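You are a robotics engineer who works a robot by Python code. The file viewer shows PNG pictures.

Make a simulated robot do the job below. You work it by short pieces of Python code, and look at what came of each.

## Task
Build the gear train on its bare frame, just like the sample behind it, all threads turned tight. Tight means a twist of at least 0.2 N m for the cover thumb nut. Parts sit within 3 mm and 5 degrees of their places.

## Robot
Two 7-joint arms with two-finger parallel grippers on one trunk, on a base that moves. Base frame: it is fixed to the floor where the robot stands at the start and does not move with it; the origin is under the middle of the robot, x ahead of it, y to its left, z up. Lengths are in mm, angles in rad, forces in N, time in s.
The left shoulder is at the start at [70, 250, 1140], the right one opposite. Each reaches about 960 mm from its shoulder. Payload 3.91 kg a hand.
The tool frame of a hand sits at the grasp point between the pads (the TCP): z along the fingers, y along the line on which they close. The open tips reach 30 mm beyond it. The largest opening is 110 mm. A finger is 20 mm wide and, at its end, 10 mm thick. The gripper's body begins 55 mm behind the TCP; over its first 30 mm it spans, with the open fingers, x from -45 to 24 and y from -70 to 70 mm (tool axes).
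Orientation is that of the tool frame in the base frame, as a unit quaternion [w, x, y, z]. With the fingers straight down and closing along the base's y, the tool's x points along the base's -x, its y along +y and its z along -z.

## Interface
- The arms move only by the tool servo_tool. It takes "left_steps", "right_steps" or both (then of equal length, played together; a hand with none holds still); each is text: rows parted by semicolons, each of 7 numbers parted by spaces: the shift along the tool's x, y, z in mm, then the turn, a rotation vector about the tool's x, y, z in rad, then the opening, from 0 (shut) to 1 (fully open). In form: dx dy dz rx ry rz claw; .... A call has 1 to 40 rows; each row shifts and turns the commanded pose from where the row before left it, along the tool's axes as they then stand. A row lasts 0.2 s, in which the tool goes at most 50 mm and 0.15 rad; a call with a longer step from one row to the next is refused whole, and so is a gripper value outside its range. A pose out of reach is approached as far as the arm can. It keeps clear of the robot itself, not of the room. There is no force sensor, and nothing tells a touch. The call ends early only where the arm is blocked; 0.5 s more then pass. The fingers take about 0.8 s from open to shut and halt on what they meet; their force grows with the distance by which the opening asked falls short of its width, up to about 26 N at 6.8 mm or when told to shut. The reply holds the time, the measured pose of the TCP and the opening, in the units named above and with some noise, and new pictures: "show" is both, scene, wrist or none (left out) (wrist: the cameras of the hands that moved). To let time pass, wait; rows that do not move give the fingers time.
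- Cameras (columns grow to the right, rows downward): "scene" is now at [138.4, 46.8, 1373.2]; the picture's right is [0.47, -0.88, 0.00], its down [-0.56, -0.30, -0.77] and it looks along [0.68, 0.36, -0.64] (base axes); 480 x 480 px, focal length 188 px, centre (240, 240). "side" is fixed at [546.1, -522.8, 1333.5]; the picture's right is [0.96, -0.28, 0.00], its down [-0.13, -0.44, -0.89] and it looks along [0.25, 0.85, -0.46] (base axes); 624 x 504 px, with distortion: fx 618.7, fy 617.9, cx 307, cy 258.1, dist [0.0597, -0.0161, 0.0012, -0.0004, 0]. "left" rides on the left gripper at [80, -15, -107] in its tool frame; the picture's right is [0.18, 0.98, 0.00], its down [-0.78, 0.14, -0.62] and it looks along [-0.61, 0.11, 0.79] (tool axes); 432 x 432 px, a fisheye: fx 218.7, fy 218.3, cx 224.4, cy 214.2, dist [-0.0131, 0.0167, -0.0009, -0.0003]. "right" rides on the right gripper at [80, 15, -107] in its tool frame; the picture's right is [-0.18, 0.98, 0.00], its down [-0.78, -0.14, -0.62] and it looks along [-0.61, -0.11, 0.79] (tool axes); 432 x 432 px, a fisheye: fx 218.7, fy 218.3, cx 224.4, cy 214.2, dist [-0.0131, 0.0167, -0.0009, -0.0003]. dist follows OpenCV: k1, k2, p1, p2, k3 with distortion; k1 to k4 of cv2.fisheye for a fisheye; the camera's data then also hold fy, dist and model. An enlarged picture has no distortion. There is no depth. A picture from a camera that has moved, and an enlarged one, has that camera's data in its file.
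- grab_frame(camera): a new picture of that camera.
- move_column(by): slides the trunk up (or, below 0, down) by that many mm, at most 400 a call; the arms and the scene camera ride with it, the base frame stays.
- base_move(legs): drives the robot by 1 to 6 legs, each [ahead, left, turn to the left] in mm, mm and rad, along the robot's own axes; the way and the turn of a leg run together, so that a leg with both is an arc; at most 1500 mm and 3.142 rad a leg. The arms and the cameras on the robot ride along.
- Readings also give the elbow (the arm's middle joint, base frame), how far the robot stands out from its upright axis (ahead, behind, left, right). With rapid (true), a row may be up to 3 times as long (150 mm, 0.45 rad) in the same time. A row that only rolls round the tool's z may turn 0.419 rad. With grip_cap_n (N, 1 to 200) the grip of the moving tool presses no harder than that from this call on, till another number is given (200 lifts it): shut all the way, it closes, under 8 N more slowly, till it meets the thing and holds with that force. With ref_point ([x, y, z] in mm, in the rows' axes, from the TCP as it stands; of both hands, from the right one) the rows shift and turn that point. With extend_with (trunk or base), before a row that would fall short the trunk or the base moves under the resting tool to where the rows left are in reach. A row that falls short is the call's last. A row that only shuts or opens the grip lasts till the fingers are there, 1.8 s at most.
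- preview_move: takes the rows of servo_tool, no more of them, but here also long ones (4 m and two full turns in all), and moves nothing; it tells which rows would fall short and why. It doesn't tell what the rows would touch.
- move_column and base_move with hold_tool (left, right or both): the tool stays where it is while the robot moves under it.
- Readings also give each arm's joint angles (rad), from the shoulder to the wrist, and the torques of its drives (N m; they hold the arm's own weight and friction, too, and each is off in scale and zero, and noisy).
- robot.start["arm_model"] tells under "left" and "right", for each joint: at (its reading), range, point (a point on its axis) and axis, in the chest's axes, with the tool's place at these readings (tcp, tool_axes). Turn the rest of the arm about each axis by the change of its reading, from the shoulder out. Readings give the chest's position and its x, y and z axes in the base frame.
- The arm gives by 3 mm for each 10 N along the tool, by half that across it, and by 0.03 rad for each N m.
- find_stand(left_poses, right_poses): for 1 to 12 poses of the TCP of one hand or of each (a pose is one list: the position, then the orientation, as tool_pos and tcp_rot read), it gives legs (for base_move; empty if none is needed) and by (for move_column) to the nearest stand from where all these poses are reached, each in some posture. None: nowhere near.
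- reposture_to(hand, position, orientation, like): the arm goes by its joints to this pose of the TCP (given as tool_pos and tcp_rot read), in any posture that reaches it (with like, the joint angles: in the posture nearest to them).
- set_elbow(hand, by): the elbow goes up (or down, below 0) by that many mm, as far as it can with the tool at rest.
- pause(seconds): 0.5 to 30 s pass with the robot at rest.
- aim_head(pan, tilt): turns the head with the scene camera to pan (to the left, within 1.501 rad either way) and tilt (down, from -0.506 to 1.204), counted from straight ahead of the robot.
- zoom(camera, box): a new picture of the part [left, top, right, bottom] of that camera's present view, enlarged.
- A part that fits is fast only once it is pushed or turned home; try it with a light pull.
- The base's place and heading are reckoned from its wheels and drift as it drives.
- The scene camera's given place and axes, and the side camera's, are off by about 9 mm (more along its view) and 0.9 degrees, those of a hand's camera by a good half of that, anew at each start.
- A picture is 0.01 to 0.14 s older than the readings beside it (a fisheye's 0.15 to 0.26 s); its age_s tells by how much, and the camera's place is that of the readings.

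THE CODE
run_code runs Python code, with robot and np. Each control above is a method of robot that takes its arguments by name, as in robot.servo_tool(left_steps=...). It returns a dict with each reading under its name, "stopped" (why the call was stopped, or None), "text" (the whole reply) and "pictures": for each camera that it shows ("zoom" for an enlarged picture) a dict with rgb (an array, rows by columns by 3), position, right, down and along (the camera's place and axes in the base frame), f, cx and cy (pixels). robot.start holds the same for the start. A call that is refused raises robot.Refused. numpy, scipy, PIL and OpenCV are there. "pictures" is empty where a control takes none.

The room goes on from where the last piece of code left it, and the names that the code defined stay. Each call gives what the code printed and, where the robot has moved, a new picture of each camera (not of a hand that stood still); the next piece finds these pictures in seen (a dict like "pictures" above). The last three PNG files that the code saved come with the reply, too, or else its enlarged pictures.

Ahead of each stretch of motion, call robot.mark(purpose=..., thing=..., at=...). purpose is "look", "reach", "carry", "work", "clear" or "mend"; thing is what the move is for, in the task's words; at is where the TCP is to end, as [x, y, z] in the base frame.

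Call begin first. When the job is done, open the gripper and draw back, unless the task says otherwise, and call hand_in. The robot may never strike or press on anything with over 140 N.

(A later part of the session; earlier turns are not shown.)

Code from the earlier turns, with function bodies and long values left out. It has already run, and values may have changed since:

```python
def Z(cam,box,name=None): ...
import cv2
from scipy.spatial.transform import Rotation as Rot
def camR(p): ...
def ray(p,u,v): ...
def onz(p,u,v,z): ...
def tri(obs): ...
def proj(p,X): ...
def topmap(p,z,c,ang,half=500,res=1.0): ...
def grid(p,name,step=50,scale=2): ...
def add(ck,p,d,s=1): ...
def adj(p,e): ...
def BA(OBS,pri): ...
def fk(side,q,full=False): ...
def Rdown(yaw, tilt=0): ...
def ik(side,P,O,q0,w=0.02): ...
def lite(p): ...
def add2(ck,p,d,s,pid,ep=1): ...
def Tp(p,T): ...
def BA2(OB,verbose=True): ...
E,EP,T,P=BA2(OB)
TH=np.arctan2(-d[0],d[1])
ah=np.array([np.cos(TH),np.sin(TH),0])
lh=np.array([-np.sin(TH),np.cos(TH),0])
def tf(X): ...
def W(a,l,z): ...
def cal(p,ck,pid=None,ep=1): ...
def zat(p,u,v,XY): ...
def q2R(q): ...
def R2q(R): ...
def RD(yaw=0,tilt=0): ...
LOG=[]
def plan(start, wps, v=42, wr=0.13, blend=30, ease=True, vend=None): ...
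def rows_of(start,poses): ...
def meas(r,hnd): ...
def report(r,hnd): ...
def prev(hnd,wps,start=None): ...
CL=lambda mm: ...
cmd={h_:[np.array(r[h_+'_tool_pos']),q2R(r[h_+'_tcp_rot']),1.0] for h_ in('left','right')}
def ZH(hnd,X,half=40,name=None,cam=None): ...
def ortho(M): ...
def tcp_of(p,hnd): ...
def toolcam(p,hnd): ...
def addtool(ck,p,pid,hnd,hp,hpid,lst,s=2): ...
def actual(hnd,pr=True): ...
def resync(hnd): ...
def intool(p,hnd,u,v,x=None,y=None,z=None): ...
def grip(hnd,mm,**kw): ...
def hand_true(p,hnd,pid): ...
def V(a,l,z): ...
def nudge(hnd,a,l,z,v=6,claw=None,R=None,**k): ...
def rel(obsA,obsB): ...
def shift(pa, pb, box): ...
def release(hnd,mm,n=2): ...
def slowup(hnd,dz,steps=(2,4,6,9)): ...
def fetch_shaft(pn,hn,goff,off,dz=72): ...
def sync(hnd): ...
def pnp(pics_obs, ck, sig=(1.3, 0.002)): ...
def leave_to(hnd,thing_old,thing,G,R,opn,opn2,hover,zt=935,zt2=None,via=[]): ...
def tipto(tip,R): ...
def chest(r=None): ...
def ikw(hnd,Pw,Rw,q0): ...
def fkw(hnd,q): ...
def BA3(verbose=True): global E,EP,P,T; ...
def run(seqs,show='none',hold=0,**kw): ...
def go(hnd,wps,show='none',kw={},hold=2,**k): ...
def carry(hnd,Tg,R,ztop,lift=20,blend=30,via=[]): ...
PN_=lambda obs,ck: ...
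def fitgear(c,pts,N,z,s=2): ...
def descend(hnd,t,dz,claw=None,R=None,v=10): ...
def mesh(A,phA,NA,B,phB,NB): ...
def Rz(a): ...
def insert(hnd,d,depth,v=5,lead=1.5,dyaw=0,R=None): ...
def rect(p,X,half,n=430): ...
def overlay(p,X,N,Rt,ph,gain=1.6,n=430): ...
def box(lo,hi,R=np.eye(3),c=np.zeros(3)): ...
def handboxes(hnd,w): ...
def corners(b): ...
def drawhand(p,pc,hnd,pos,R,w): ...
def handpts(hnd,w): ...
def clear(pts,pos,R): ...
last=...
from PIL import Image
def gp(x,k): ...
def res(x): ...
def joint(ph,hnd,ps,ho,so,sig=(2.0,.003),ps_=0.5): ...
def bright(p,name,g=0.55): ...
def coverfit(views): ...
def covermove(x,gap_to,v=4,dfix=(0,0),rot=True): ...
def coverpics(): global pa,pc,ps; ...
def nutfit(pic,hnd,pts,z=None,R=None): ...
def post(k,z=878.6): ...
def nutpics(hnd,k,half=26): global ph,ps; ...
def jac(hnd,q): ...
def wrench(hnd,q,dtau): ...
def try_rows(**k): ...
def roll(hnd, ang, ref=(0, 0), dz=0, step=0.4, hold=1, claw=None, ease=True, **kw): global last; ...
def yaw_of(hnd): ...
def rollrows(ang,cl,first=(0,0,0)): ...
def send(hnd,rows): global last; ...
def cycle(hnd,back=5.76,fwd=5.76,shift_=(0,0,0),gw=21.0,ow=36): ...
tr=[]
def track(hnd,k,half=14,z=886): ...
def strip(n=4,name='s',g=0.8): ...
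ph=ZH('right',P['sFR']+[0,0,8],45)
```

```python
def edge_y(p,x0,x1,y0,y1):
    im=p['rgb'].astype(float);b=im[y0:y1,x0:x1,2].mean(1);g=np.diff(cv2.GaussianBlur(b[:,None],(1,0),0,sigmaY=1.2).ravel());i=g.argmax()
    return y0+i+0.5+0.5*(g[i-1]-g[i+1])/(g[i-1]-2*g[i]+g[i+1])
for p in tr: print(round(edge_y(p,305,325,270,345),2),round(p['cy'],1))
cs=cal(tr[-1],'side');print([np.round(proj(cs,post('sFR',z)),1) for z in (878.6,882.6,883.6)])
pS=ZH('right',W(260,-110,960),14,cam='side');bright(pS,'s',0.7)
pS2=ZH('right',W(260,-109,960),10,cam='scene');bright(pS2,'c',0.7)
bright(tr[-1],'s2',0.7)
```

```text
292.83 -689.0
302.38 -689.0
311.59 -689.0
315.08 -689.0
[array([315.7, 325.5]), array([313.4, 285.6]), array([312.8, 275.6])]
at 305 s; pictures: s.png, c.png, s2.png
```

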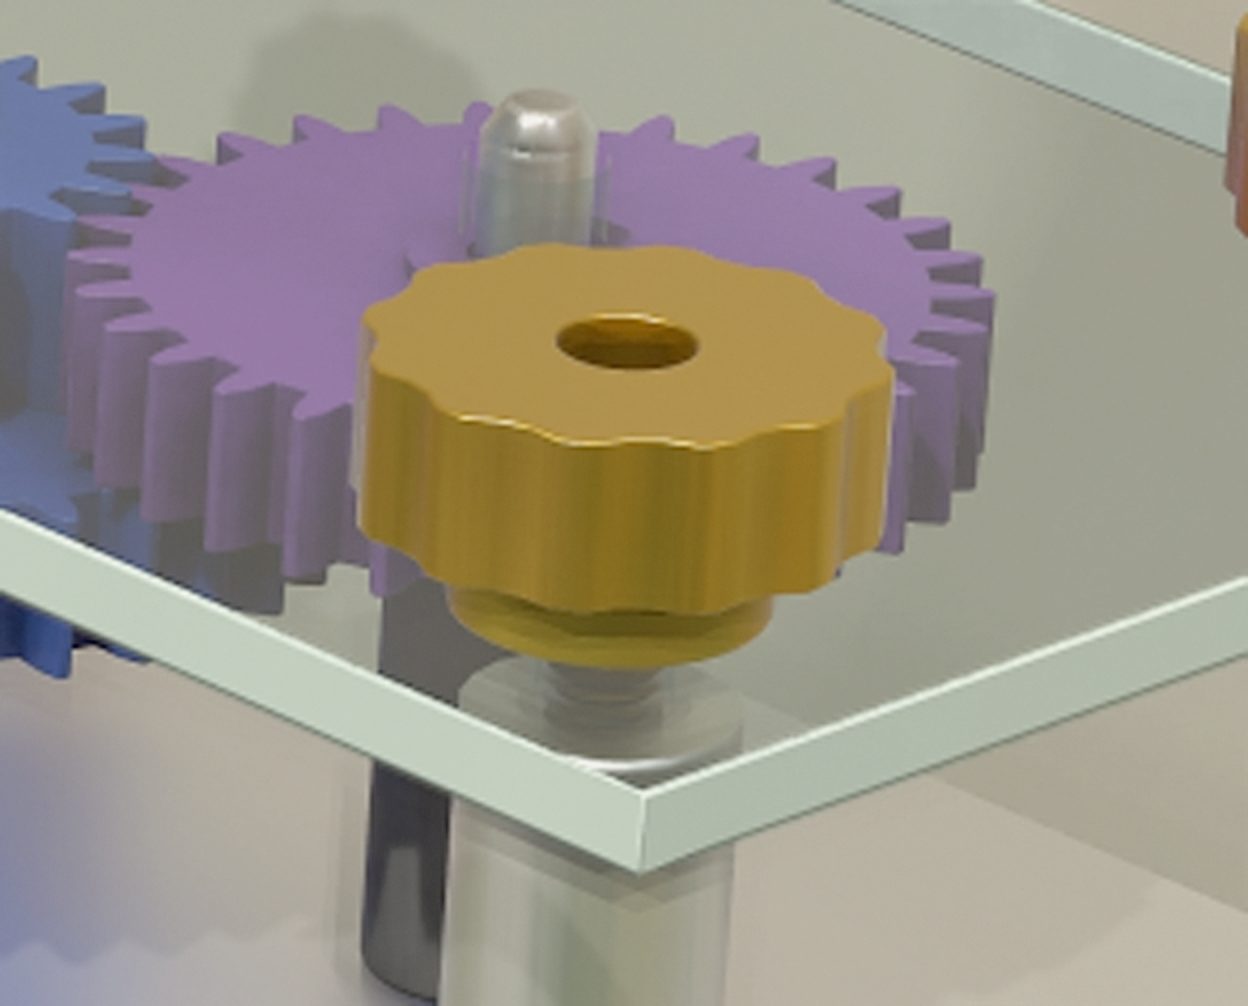

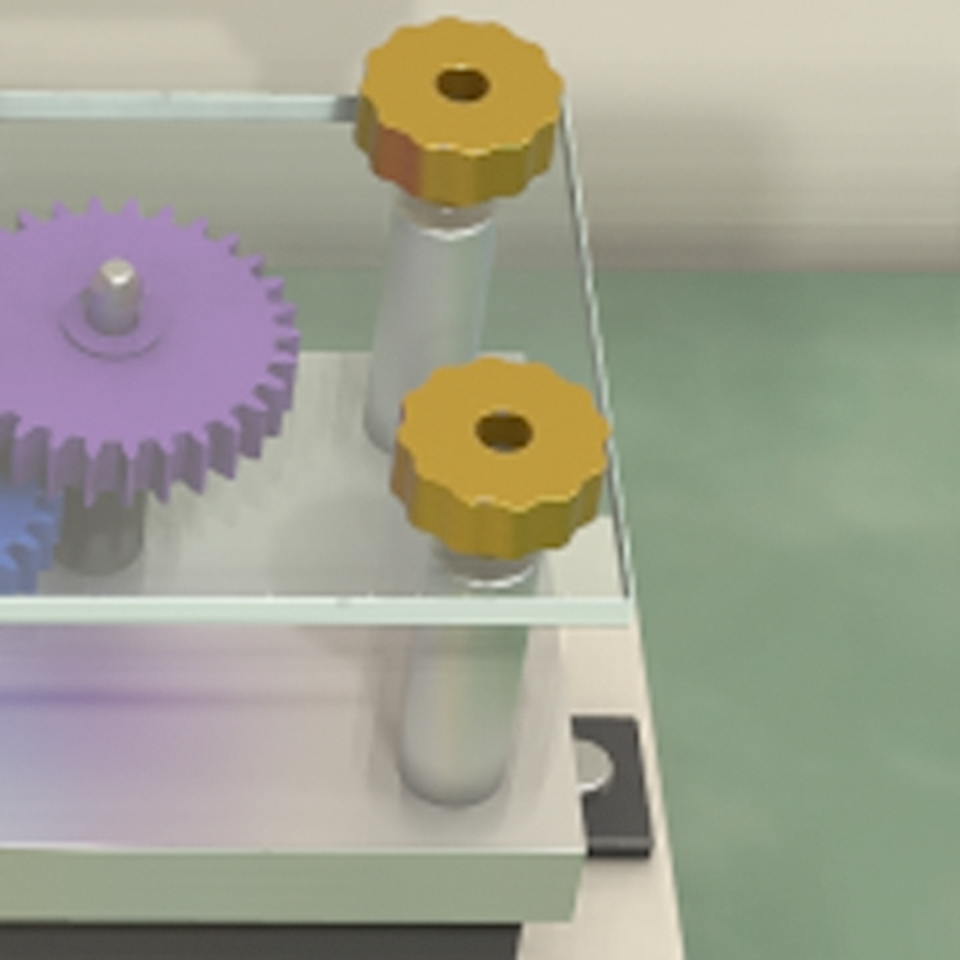

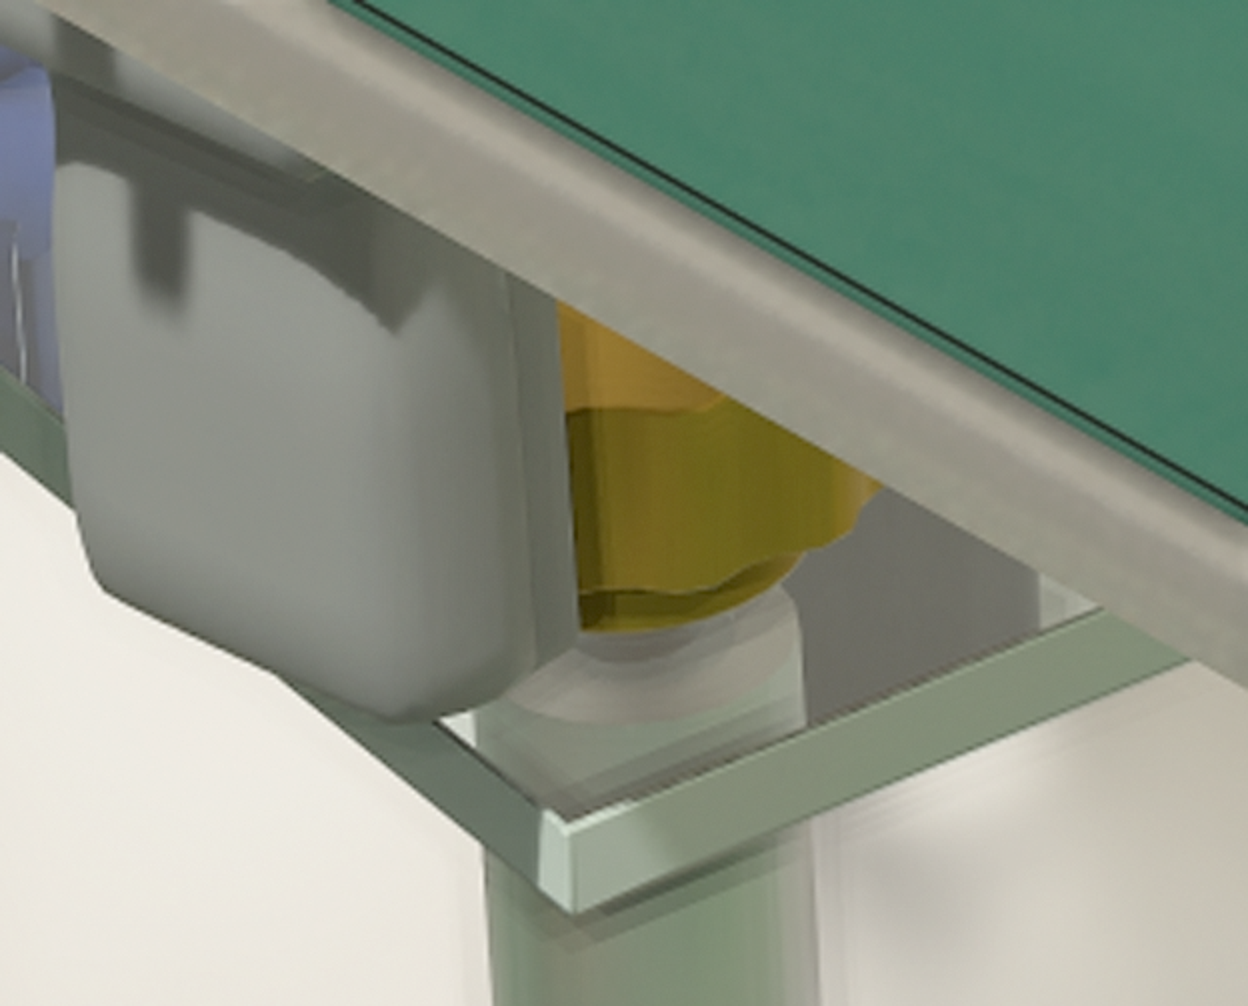

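```python
print([ (round(L_[0]['t'],1),L_[0]['right_joint torques'][6]) for L_ in LOG[-14:]])
r=send('right',[(0,0,0,0,0),(0,0,0,0.04,0),(0,0,0,0.04,0),(0,0,0,0.04,0)])
track('right','sFR');print(round(edge_y(tr[-1],305,325,270,345),2))
strip(2);ph=ZH('right',P['sFR']+[0,0,8],45);bright(ph,'h',0.8)
```

```text
[(254.0, -0.17), (259.1, -0.09), (260.4, 0.04), (261.0, -0.07), (265.3, 0.04), (266.6, -0.08), (267.5, -0.04), (268.4, -0.14), (270.6, -0.09), (272.5, -0.07), (280.9, -0.03), (289.0, -0.04), (297.0, 0.03), (305.0, -0.05)]
right t 306.1 stop None meas [ -31.09 -110.53  920.1 ] cmd [ -30.71 -109.95  918.71] rot err mrad [ 0.42 -4.34  9.83] w 24.5
   q [ 0.81  0.63 -1.31  2.3   0.96 -1.79  2.98] tau [18.19  2.71  5.43  7.4   0.27 -0.35  0.05] elbow [ -71.8  -473.43 1042.5 ]
315.1
at 306 s; pictures: scene, right, side, s.png, h.png
```

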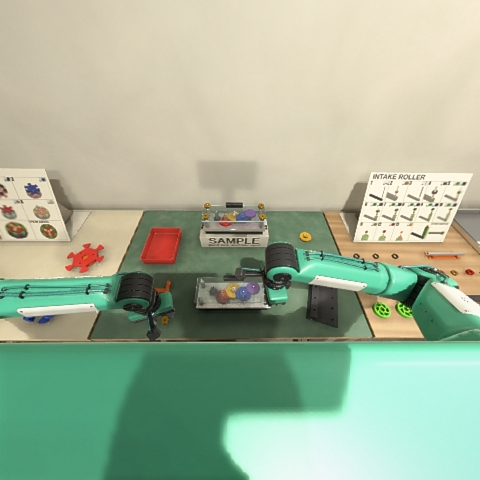

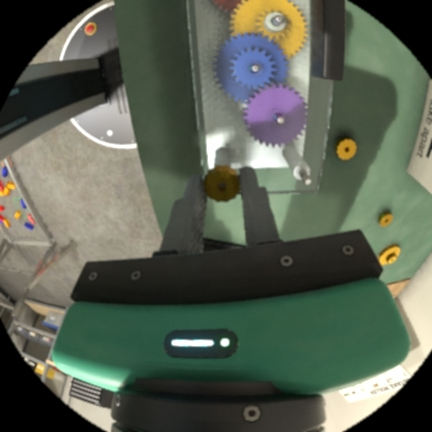

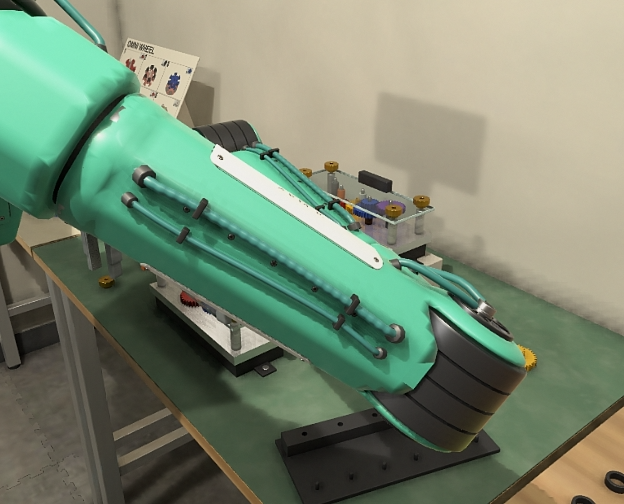

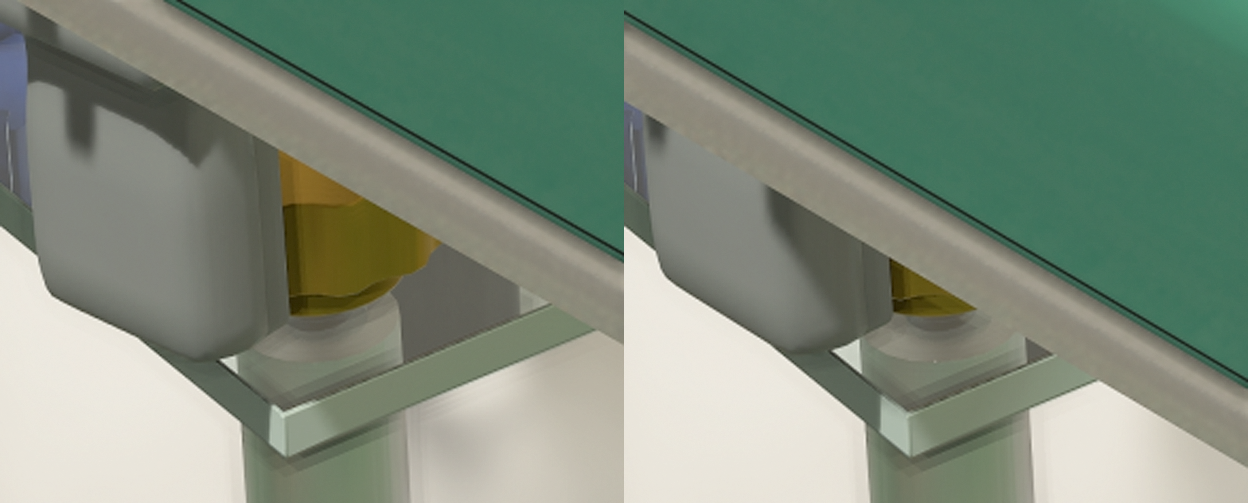

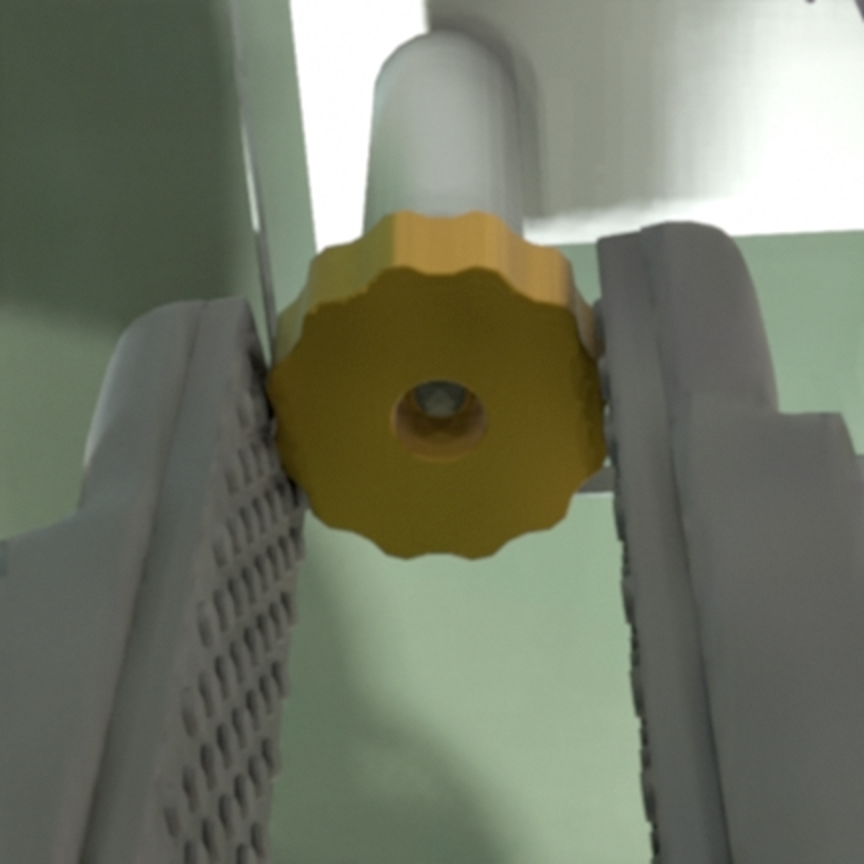

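```python
def tq(hnd,n=5):
    global last
    T_=[]
    for i in range(n):
        last=robot.pause(seconds=0.5);T_.append(last[hnd+'_joint torques'])
    T_=np.array(T_);print('  j7',T_[:,6],'mean %.3f'%T_[:,6].mean(),'all',np.round(T_.mean(0),2),'q7',last[hnd+'_joint angles'][6],'w',last[hnd+'_grip_width']);return T_.mean(0)
tq('right',6)
t7=np.array([L_[0]['right_joint torques'][6] for L_ in LOG[:-6]]);print('right baseline',t7.mean().round(3),t7.std().round(3),len(t7))
t7=np.array([L_[0]['left_joint torques'][6] for L_ in LOG]);print('left baseline',t7.mean().round(3),t7.std().round(3))
```

```text
j7 [ 0.1  -0.15  0.01 -0.01 -0.07 -0.2 ] mean -0.053 all [18.56  3.5   5.2   7.19  0.46 -0.22 -0.05] q7 2.985 w 25.0
right baseline -0.086 0.069 132
left baseline 0.124 0.028
at 309 s; pictures: scene, side
```

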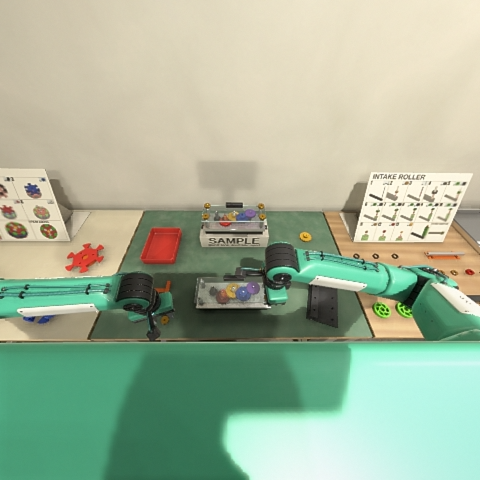

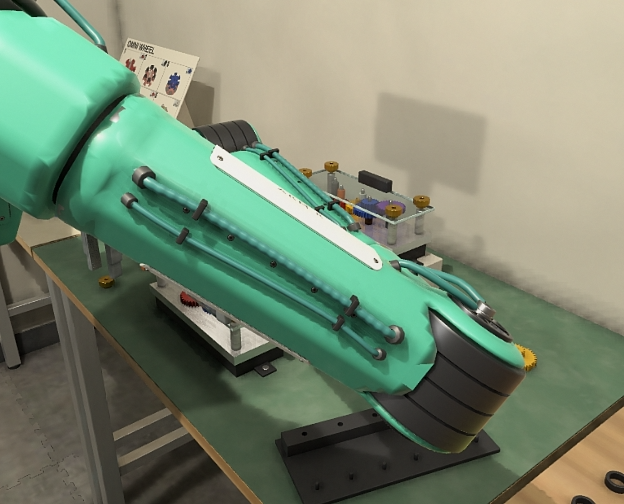

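```python
rows=[(0,0,0,0,CL(36))]+[(0,0,0,-a,CL(36)) for a in (0.3,0.4,0.35)]+[(0,0,0,0,0),(0,0,0,0,0)]+[(0,0,0,a,0) for a in (0.25,0.4)]
r=send('right',rows)
track('right','sFR');print(round(edge_y(tr[-1],305,325,270,345),2))
strip(2);ph=ZH('right',P['sFR']+[0,0,8],45);bright(ph,'h',0.8)
```

```text
right t 312.0 stop None meas [ -30.7  -110.36  920.4 ] cmd [ -30.71 -109.95  918.71] rot err mrad [4.01 0.86 9.39] w 24.9
   q [ 0.88  0.64 -1.38  2.29  0.99 -1.74  2.61] tau [19.81  3.26  6.74  6.4   0.11 -0.35  0.12] elbow [ -60.2  -476.19 1062.1 ]
339.89
at 312 s; pictures: scene, right, side, s.png, h.png
```

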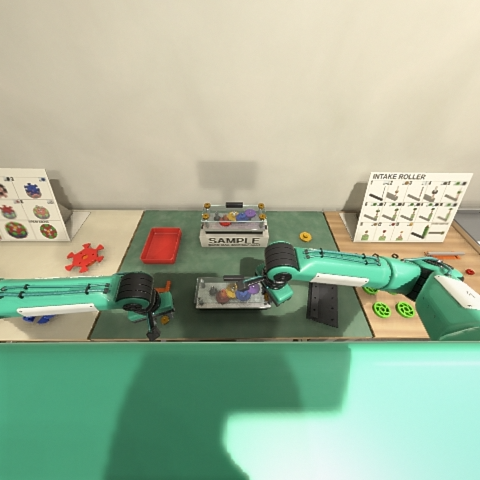

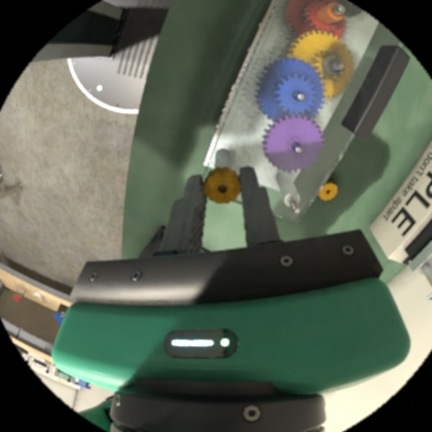

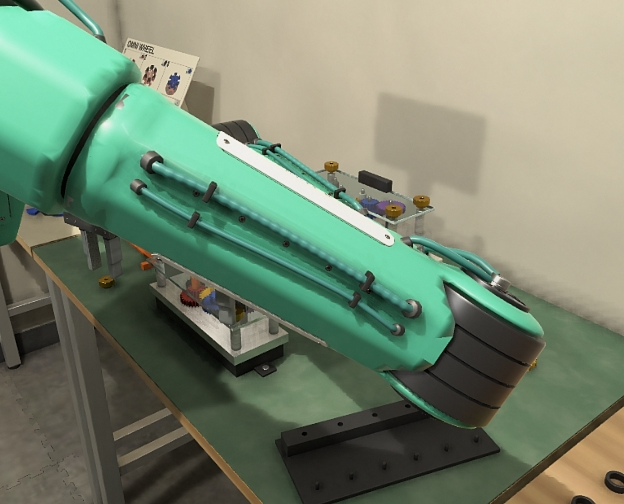

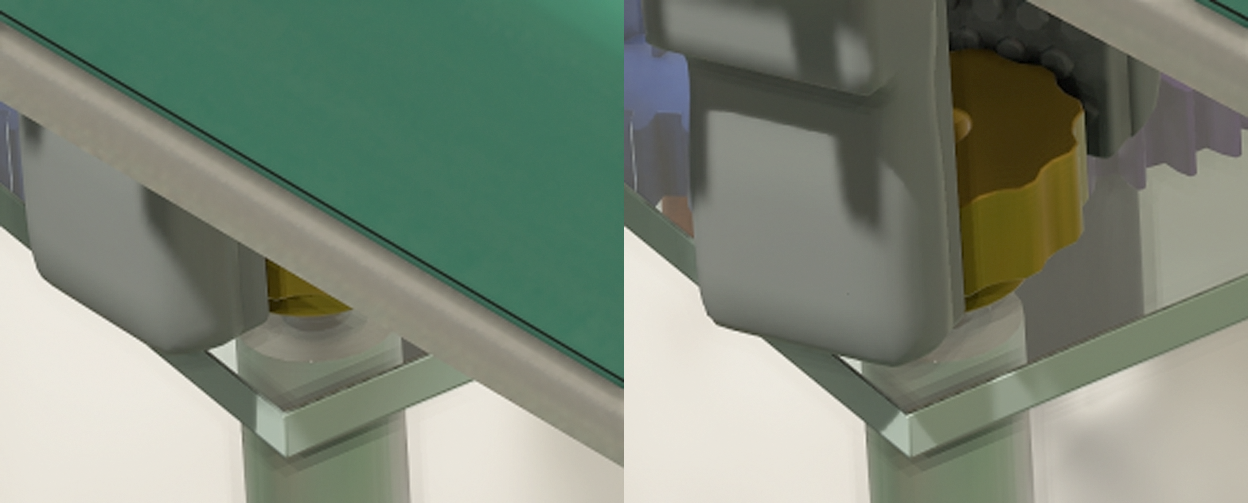

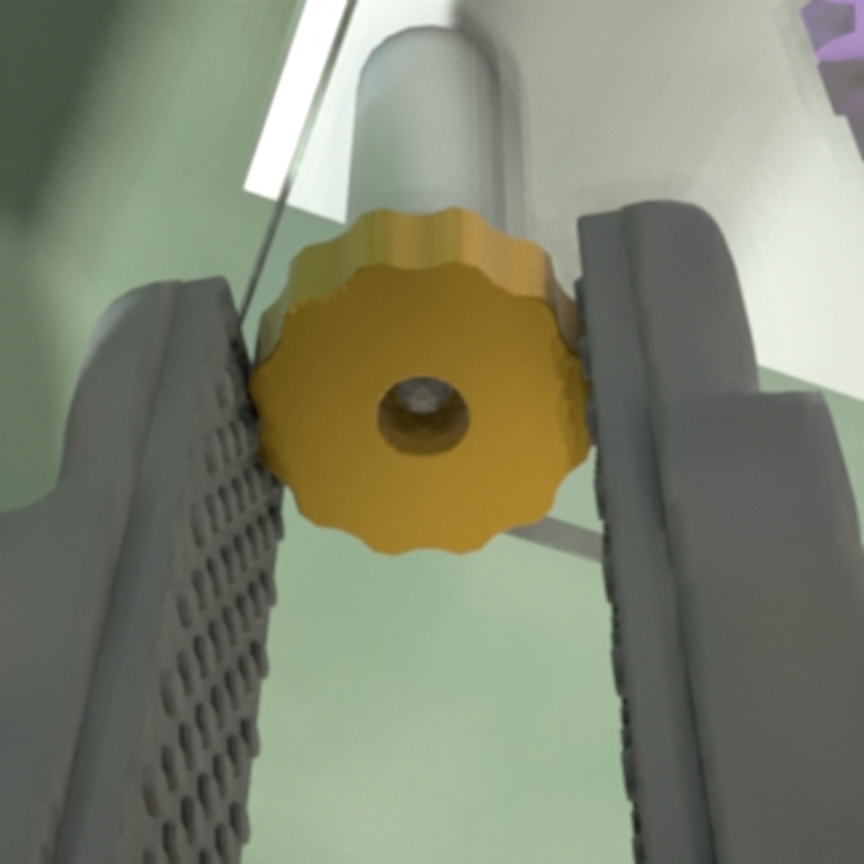

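```python
y0=yaw_of('right')-TH*0;print(y0)
def yawR(hnd):
    return np.arctan2(*(lambda v:(v@lh,v@ah))(-cmd[hnd][1][:,0]))
GB=np.r_[P['nB'][:2],833.5];yB=1.7
c=cmd['right'];y0=yawR('right')
wps=[(np.r_[c[0][:2],955],RD(y0+0.25,0),CL(36)),(W(90,-190,950),RD((y0+yB)/2,0),CL(40)),(np.r_[GB[:2],900],RD(yB,0),CL(42)),(GB+[0,0,25],RD(yB,0),CL(42))]
pl=plan(c,wps,wr=0.145);r=robot.preview_move(right_steps=rows_of(c,pl));print(len(pl),r['text'])
print(min(min(clear(handpts('right',42),p_,R_).values()) for p_,R_,_ in pl))
if r['text'].startswith('every'):
    robot.mark(purpose='clear',thing='cover thumb nut',at=list(wps[0][0]))
    grip('right',36)
    robot.mark(purpose='reach',thing='cover thumb nut',at=list(GB))
    r=go('right',wps,blend=25,wr=0.145);sync('right')
    ph=ZH('right',P['nB'],55,'h');ps=ZH('right',post('sFR',886),14,cam='side');bright(ps,'s',0.7);pl_=ZH('left',P['nL'],55,'l')
```

```text
-1.076974026506848
23 every row is in reach
50.5
right t 312.6 stop None meas [ -32.85 -110.91  919.5 ] cmd [ -30.71 -109.95  918.71] rot err mrad [-2.96 -0.98  0.5 ] w 35.8
   q [ 0.88  0.64 -1.38  2.29  0.99 -1.75  2.62] tau [21.01  1.91  7.32  5.84 -0.3  -0.11 -0.01] elbow [ -59.31 -475.57 1058.8 ]
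right t 317.7 stop None meas [ 218.88 -230.07  860.2 ] cmd [ 221.43 -228.89  858.5 ] rot err mrad [0.   0.   3.95] w 41.6
   q [ 1.17  0.7  -1.55  1.55  1.26 -1.33 -0.82] tau [31.07  3.33  9.63  3.79 -0.42 -0.04  0.01] elbow [ -25.84 -493.19 1149.5 ]
  sync [-2.8  -1.68  1.65] [1.91 1.57 2.47] diff [0.48 0.99 0.1 ]
at 318 s; pictures: scene, right, side, h.png, s.png, l.png
```

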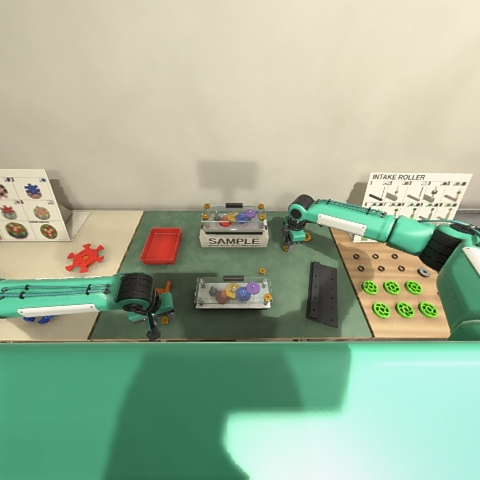

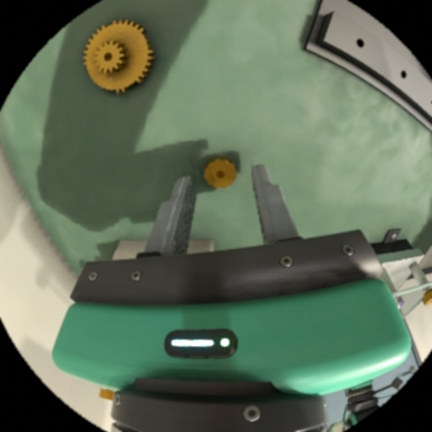

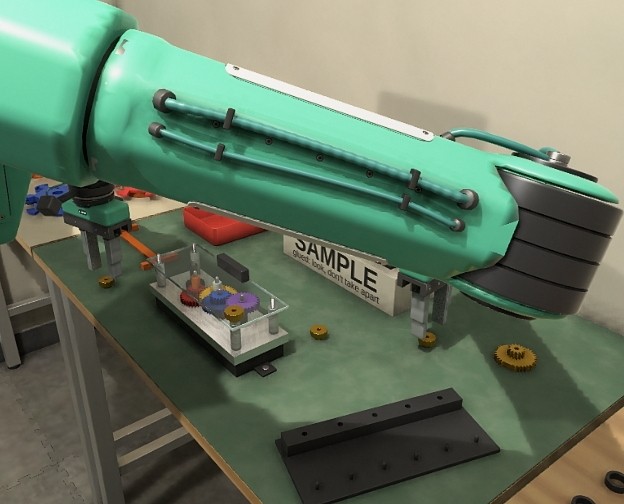

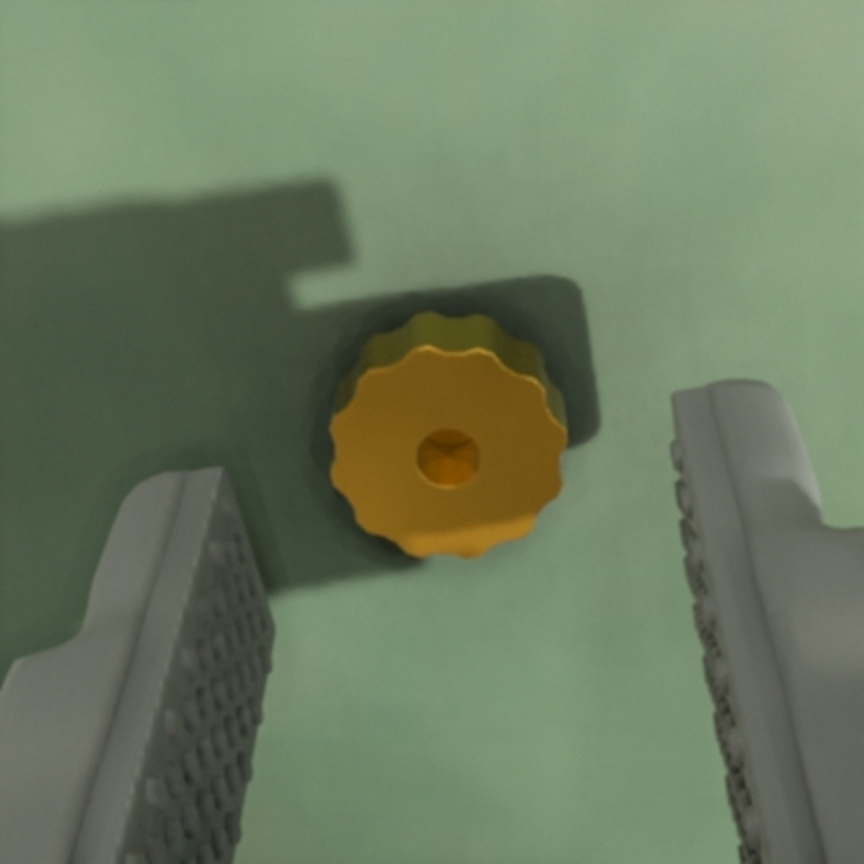

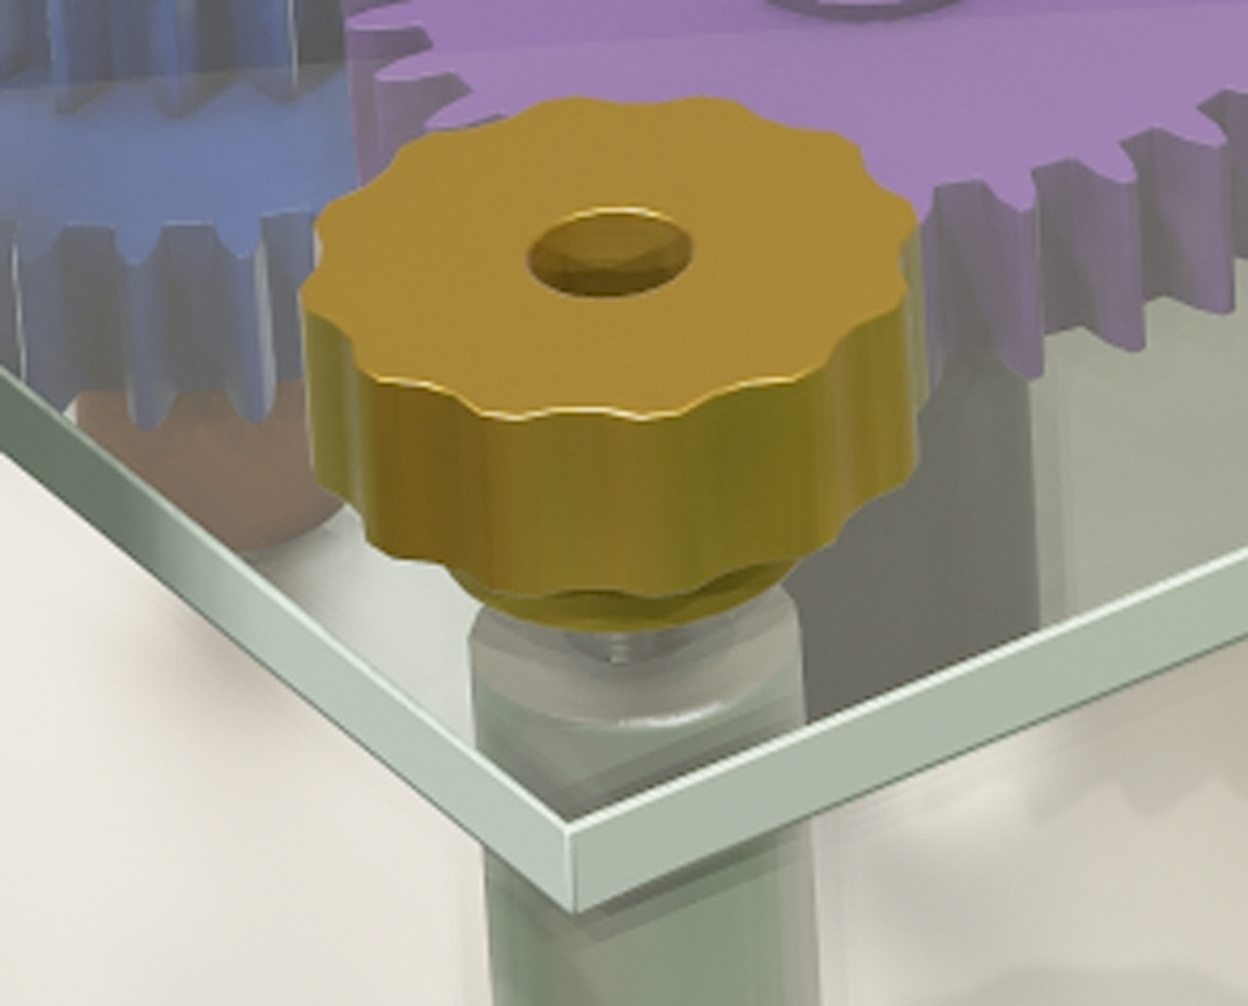

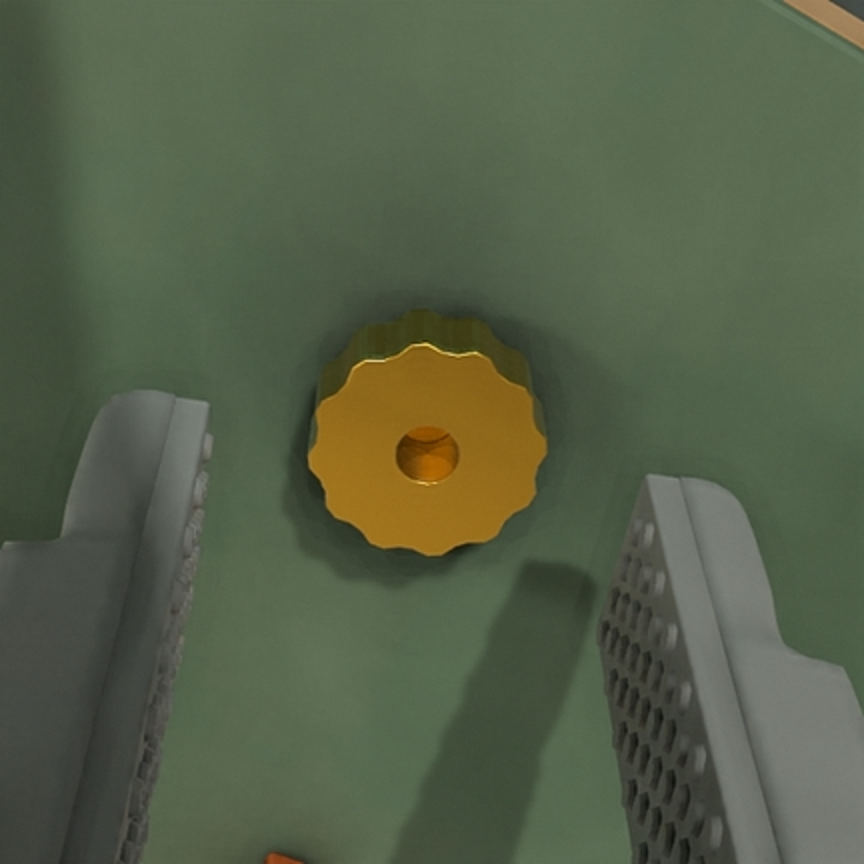

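```python
ptsR=[(428,346),(487,351),(538,384),(566,435),(562,489),(528,535),(471,557),(410,553),(359,523),(331,476),(333,419),(368,372)]
t1_,vR=nutfit(ph,'right',ptsR,z=cmd['right'][0][2]-813.3);t2_,_=nutfit(ph,'right',ptsR,R=13.0)
t=(t1_+t2_)/2
yN=yB-vR
r=descend('right',[t[0],t[1],0],t[2]-20.5,claw=36,R=RD(yN,0))
r=grip('right',0)
ph=ZH('right',P['nB'],45,'h')
```

```text
nut in tool [-1.58 -2.17 46.85] R 12.91 valley off 0.257 rad (coh 0.96)
  nut in tool [-2.19 -2.31 48.03] R 13.01 valley off 0.257 rad (coh 0.96)
right t 319.4 stop None meas [ 222.6 -228.   833.8] cmd [ 220.61 -228.41  833.21] rot err mrad [0.  0.  0.2] w 36.6
   q [ 1.12  0.67 -1.53  1.5   1.22 -1.3  -0.58] tau [30.3   3.08  9.05  3.72 -0.49  0.08 -0.12] elbow [ -24.58 -484.55 1128.8 ]
right t 320.0 stop None meas [ 222.54 -227.87  833.7 ] cmd [ 220.61 -228.41  833.21] rot err mrad [0.71 2.74 0.2 ] w 24.4
   q [ 1.12  0.67 -1.53  1.5   1.23 -1.3  -0.58] tau [30.66  3.32 10.03  4.26 -0.36 -0.03 -0.02] elbow [ -24.58 -484.55 1128.8 ]
at 320 s; pictures: scene, right, side, h.png
```

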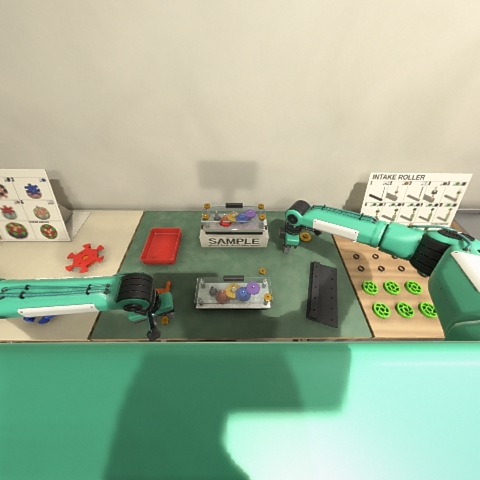

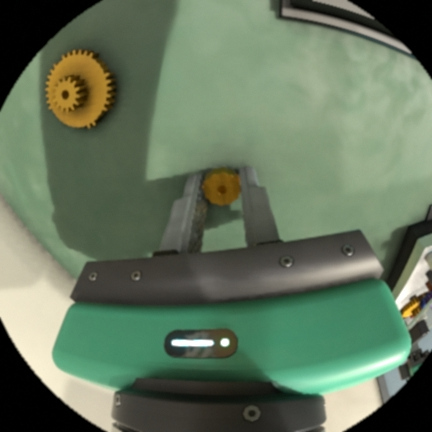

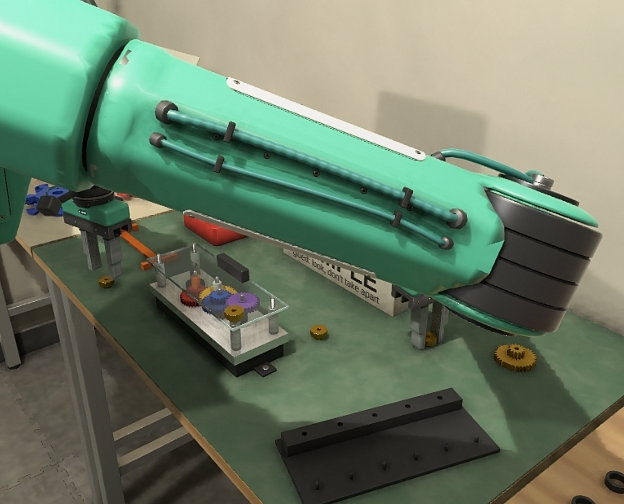

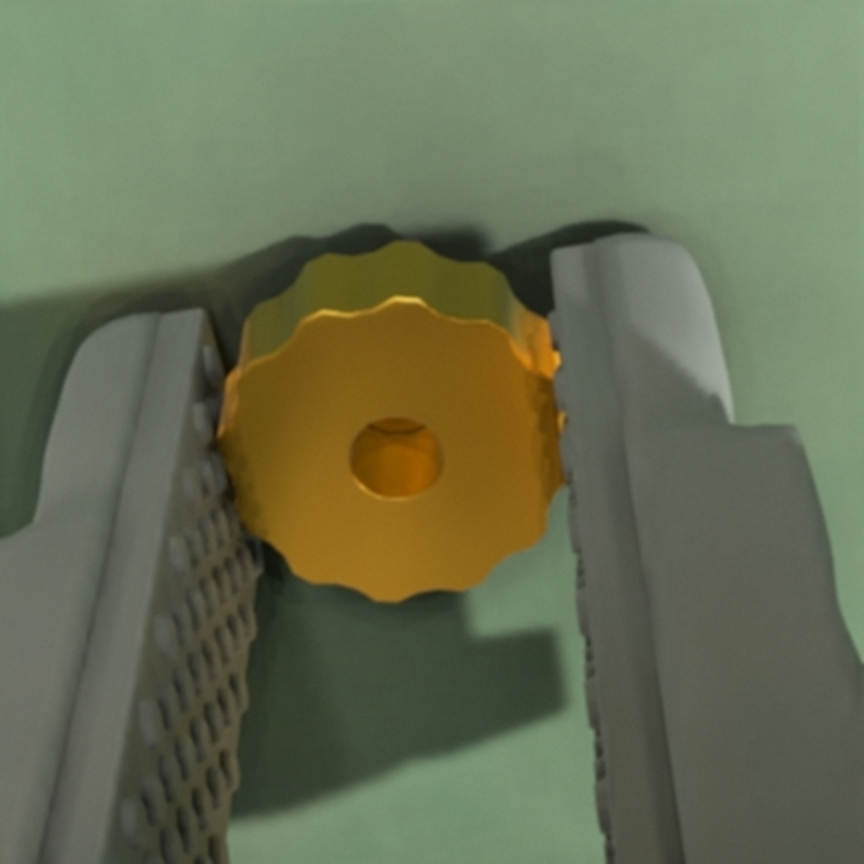

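```python
tN,_=nutfit(ph,'right',[(405,298),(489,321),(547,381),(545,542),(473,588),(389,602),(305,580),(243,524),(218,446),(241,365),(314,312)],R=13.03)
yS=4.25;RS=RD(yS,0)
Tg=np.r_[P['sBR'][:2]-(RS@np.r_[tN[:2],0])[:2],936]
c=cmd['right']
s_=slowup('right',12,(4,8));p0=s_[-1][0]
s_+=plan(s_[-1],[(np.r_[p0[:2],905]+V(-20,-5,0),RD(yN+0.6,0),0),(W(100,-180,952),RD(3.2,0),0),(np.r_[Tg[:2],955],RD(yS-0.1,0),0),(Tg,RS,0)],blend=30,wr=0.145)
r=robot.preview_move(right_steps=rows_of(cmd['right'],s_));print(len(s_),r['text'])
mc=min(min(clear(handpts('right',26),p_,R_).values()) for p_,R_,_ in s_);print(mc)
if r['text'].startswith('every') and mc>20:
    robot.mark(purpose='carry',thing='cover thumb nut',at=list(np.r_[Tg[:2],921]))
    r=run({'right':s_},hold=2);sync('right')
    ph=ZH('right',P['sBR']+[0,0,5],95);bright(ph,'h',0.8);ps=ZH('right',P['sBR']+[0,0,8],26,cam='side');bright(ps,'s',0.8)
    for k in ['t3','t4','t5','sFR','sBR']: print(k,np.round(2*proj(cal(ph,'right'),P[k])),np.round(2*proj(cal(ps,'side'),P[k])))
    print(last["right joints allow a turn about the tool's z of"] if "right joints allow a turn about the tool's z of" in last else '')
```

```text
nut in tool [ 1.18 -0.03 18.94] R 13.00 valley off -0.027 rad (coh 0.93)
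24 every row is in reach
43.4
right t 325.3 stop None meas [  33.6 -107.9  937.3] cmd [  31.05 -111.05  936.  ] rot err mrad [ 0.   0.  -8.4] w 24.4
   q [ 1.36  0.62 -1.77  2.15  1.25 -1.4  -2.68] tau [26.93  1.29  9.34  3.95 -0.19 -0.03 -0.13] elbow [   8.88 -473.03 1197.4 ]
  sync [1.79 2.92 1.15] [-0.73  0.98 -8.3 ] diff [1.5  0.47 0.31]
t3 [-108.   27.] [-458.  196.]
t4 [ 13. 259.] [-406.  424.]
t5 [211. 349.] [ 35. 536.]
sFR [223. 608.] [-121.  890.]
sBR [433. 463.] [625. 600.]
[5.934, -0.349]
at 325 s; pictures: scene, right, side, h.png, s.png
```

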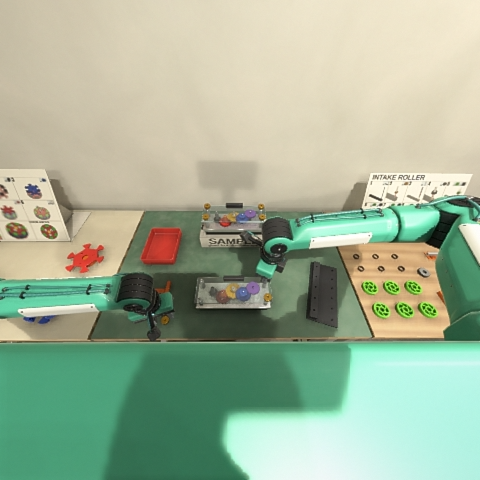

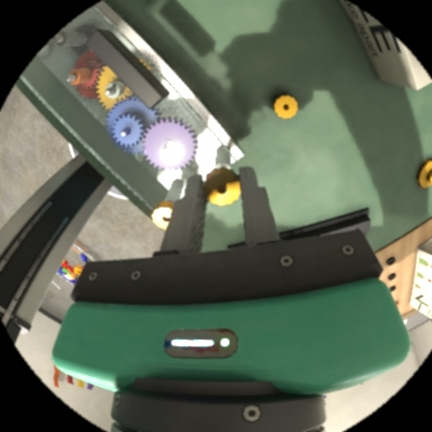

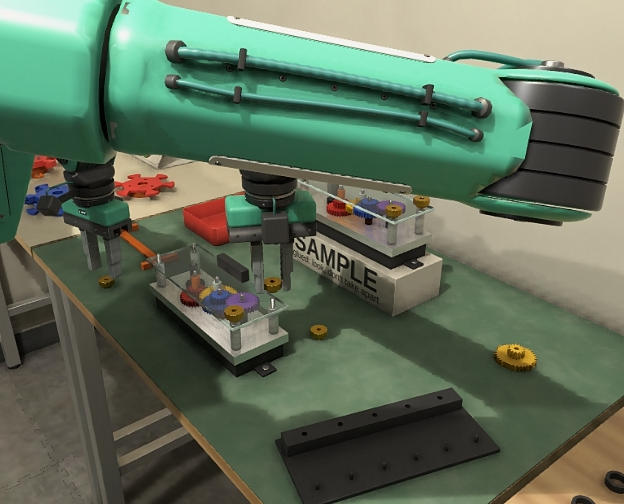

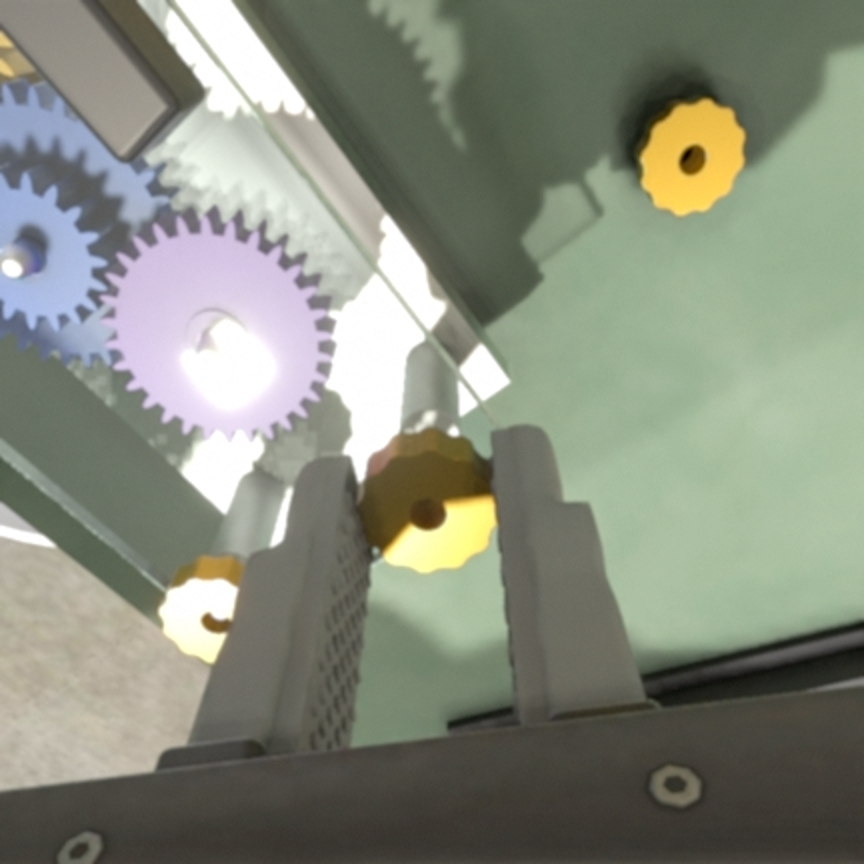

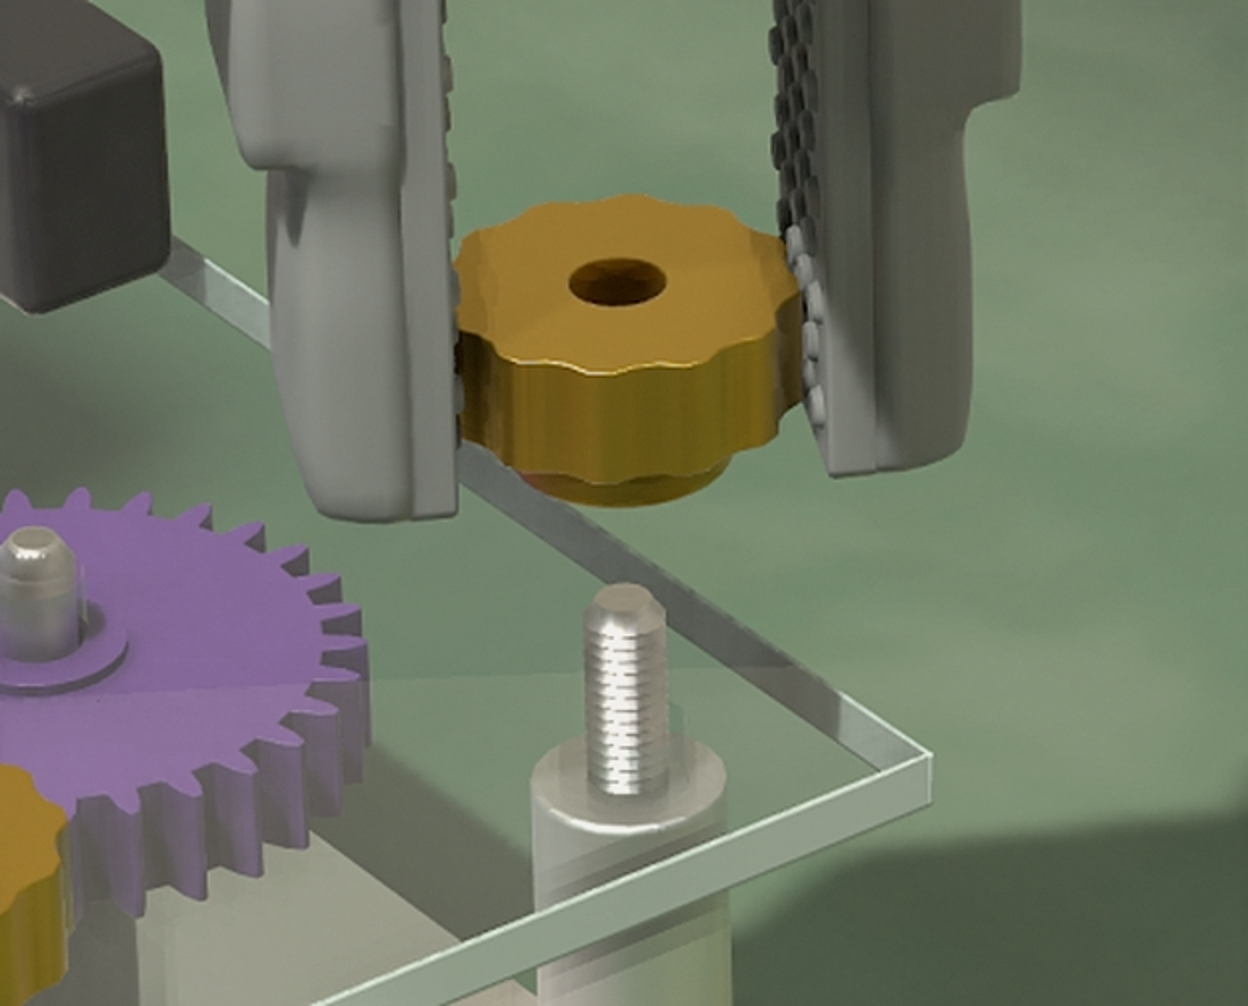

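```python
ZN=898.3
print(2*proj(cal(ph,'right'),post('sFR',ZN)),2*proj(cal(ph,'right'),post('sBR')),2*proj(cal(ph,'right'),P['nA']),2*proj(cal(ph,'right'),post('sBR',838.7)))
e=pnp([(ph,P['t4'],12/2,265/2),(ph,post('sFR',ZN),217/2,622/2),(ph,post('sBR'),430/2,428/2),(ph,P['nA'],692/2,158/2)],'right',(2.0,.003))
ch=adj(ph,e);cs=cal(ps,'side')
X,err=tri([(ch,428/2,514/2),(cs,617.5/2,282/2)]);print(tf(X),err,'d',tf(X)-tf(P['sBR']))
ct=adj(toolcam(ph,'right'),E['right']);Xh=np.array(ch['position'])+camR(ch).T@camR(ct)@(intool(ph,'right',428/2,514/2,z=tN[2])-ct['position']);print(tf(Xh)-tf(P['sBR']))
print(2*proj(cs,post('sBR')))
```

```text
[219.25 618.17] [433.63 429.51] [696.95 154.96] [434.94 359.93]
  pnp [ 0.69 -0.11 -0.99] [-0.78  0.26 -2.66] res [-0.37 -0.52  0.37 -1.12  0.17  1.82 -0.04 -0.16]
[  33.49 -107.34  918.06] [0.1 0.1] d [ 1.95  2.64 24.02]
[ 2.25  2.9  24.64]
[630.13 786.21]
at 325 s; pictures: none, as the robot has not moved
```

```python
r=insert('right',(2.0,2.6,10.3),6.2,v=2.5,lead=3)
nutpics('right','sBR')
```

```text
right t 327.2 stop None meas [  30.33 -111.55  922.2 ] cmd [  30.85 -110.73  920.65] rot err mrad [ 2.15 -4.72  8.38] w 24.4
   q [ 1.33  0.63 -1.79  2.14  1.2  -1.38 -2.69] tau [25.63  1.32  6.85  2.17 -1.   -0.12 -0.06] elbow [   3.26 -472.86 1189.5 ]
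side px of nut top at z=897,902,907: [[623.0, 492.0], [621.0, 431.0], [620.0, 369.0]]
at 327 s; pictures: scene, right, side, h.png, s.png
```

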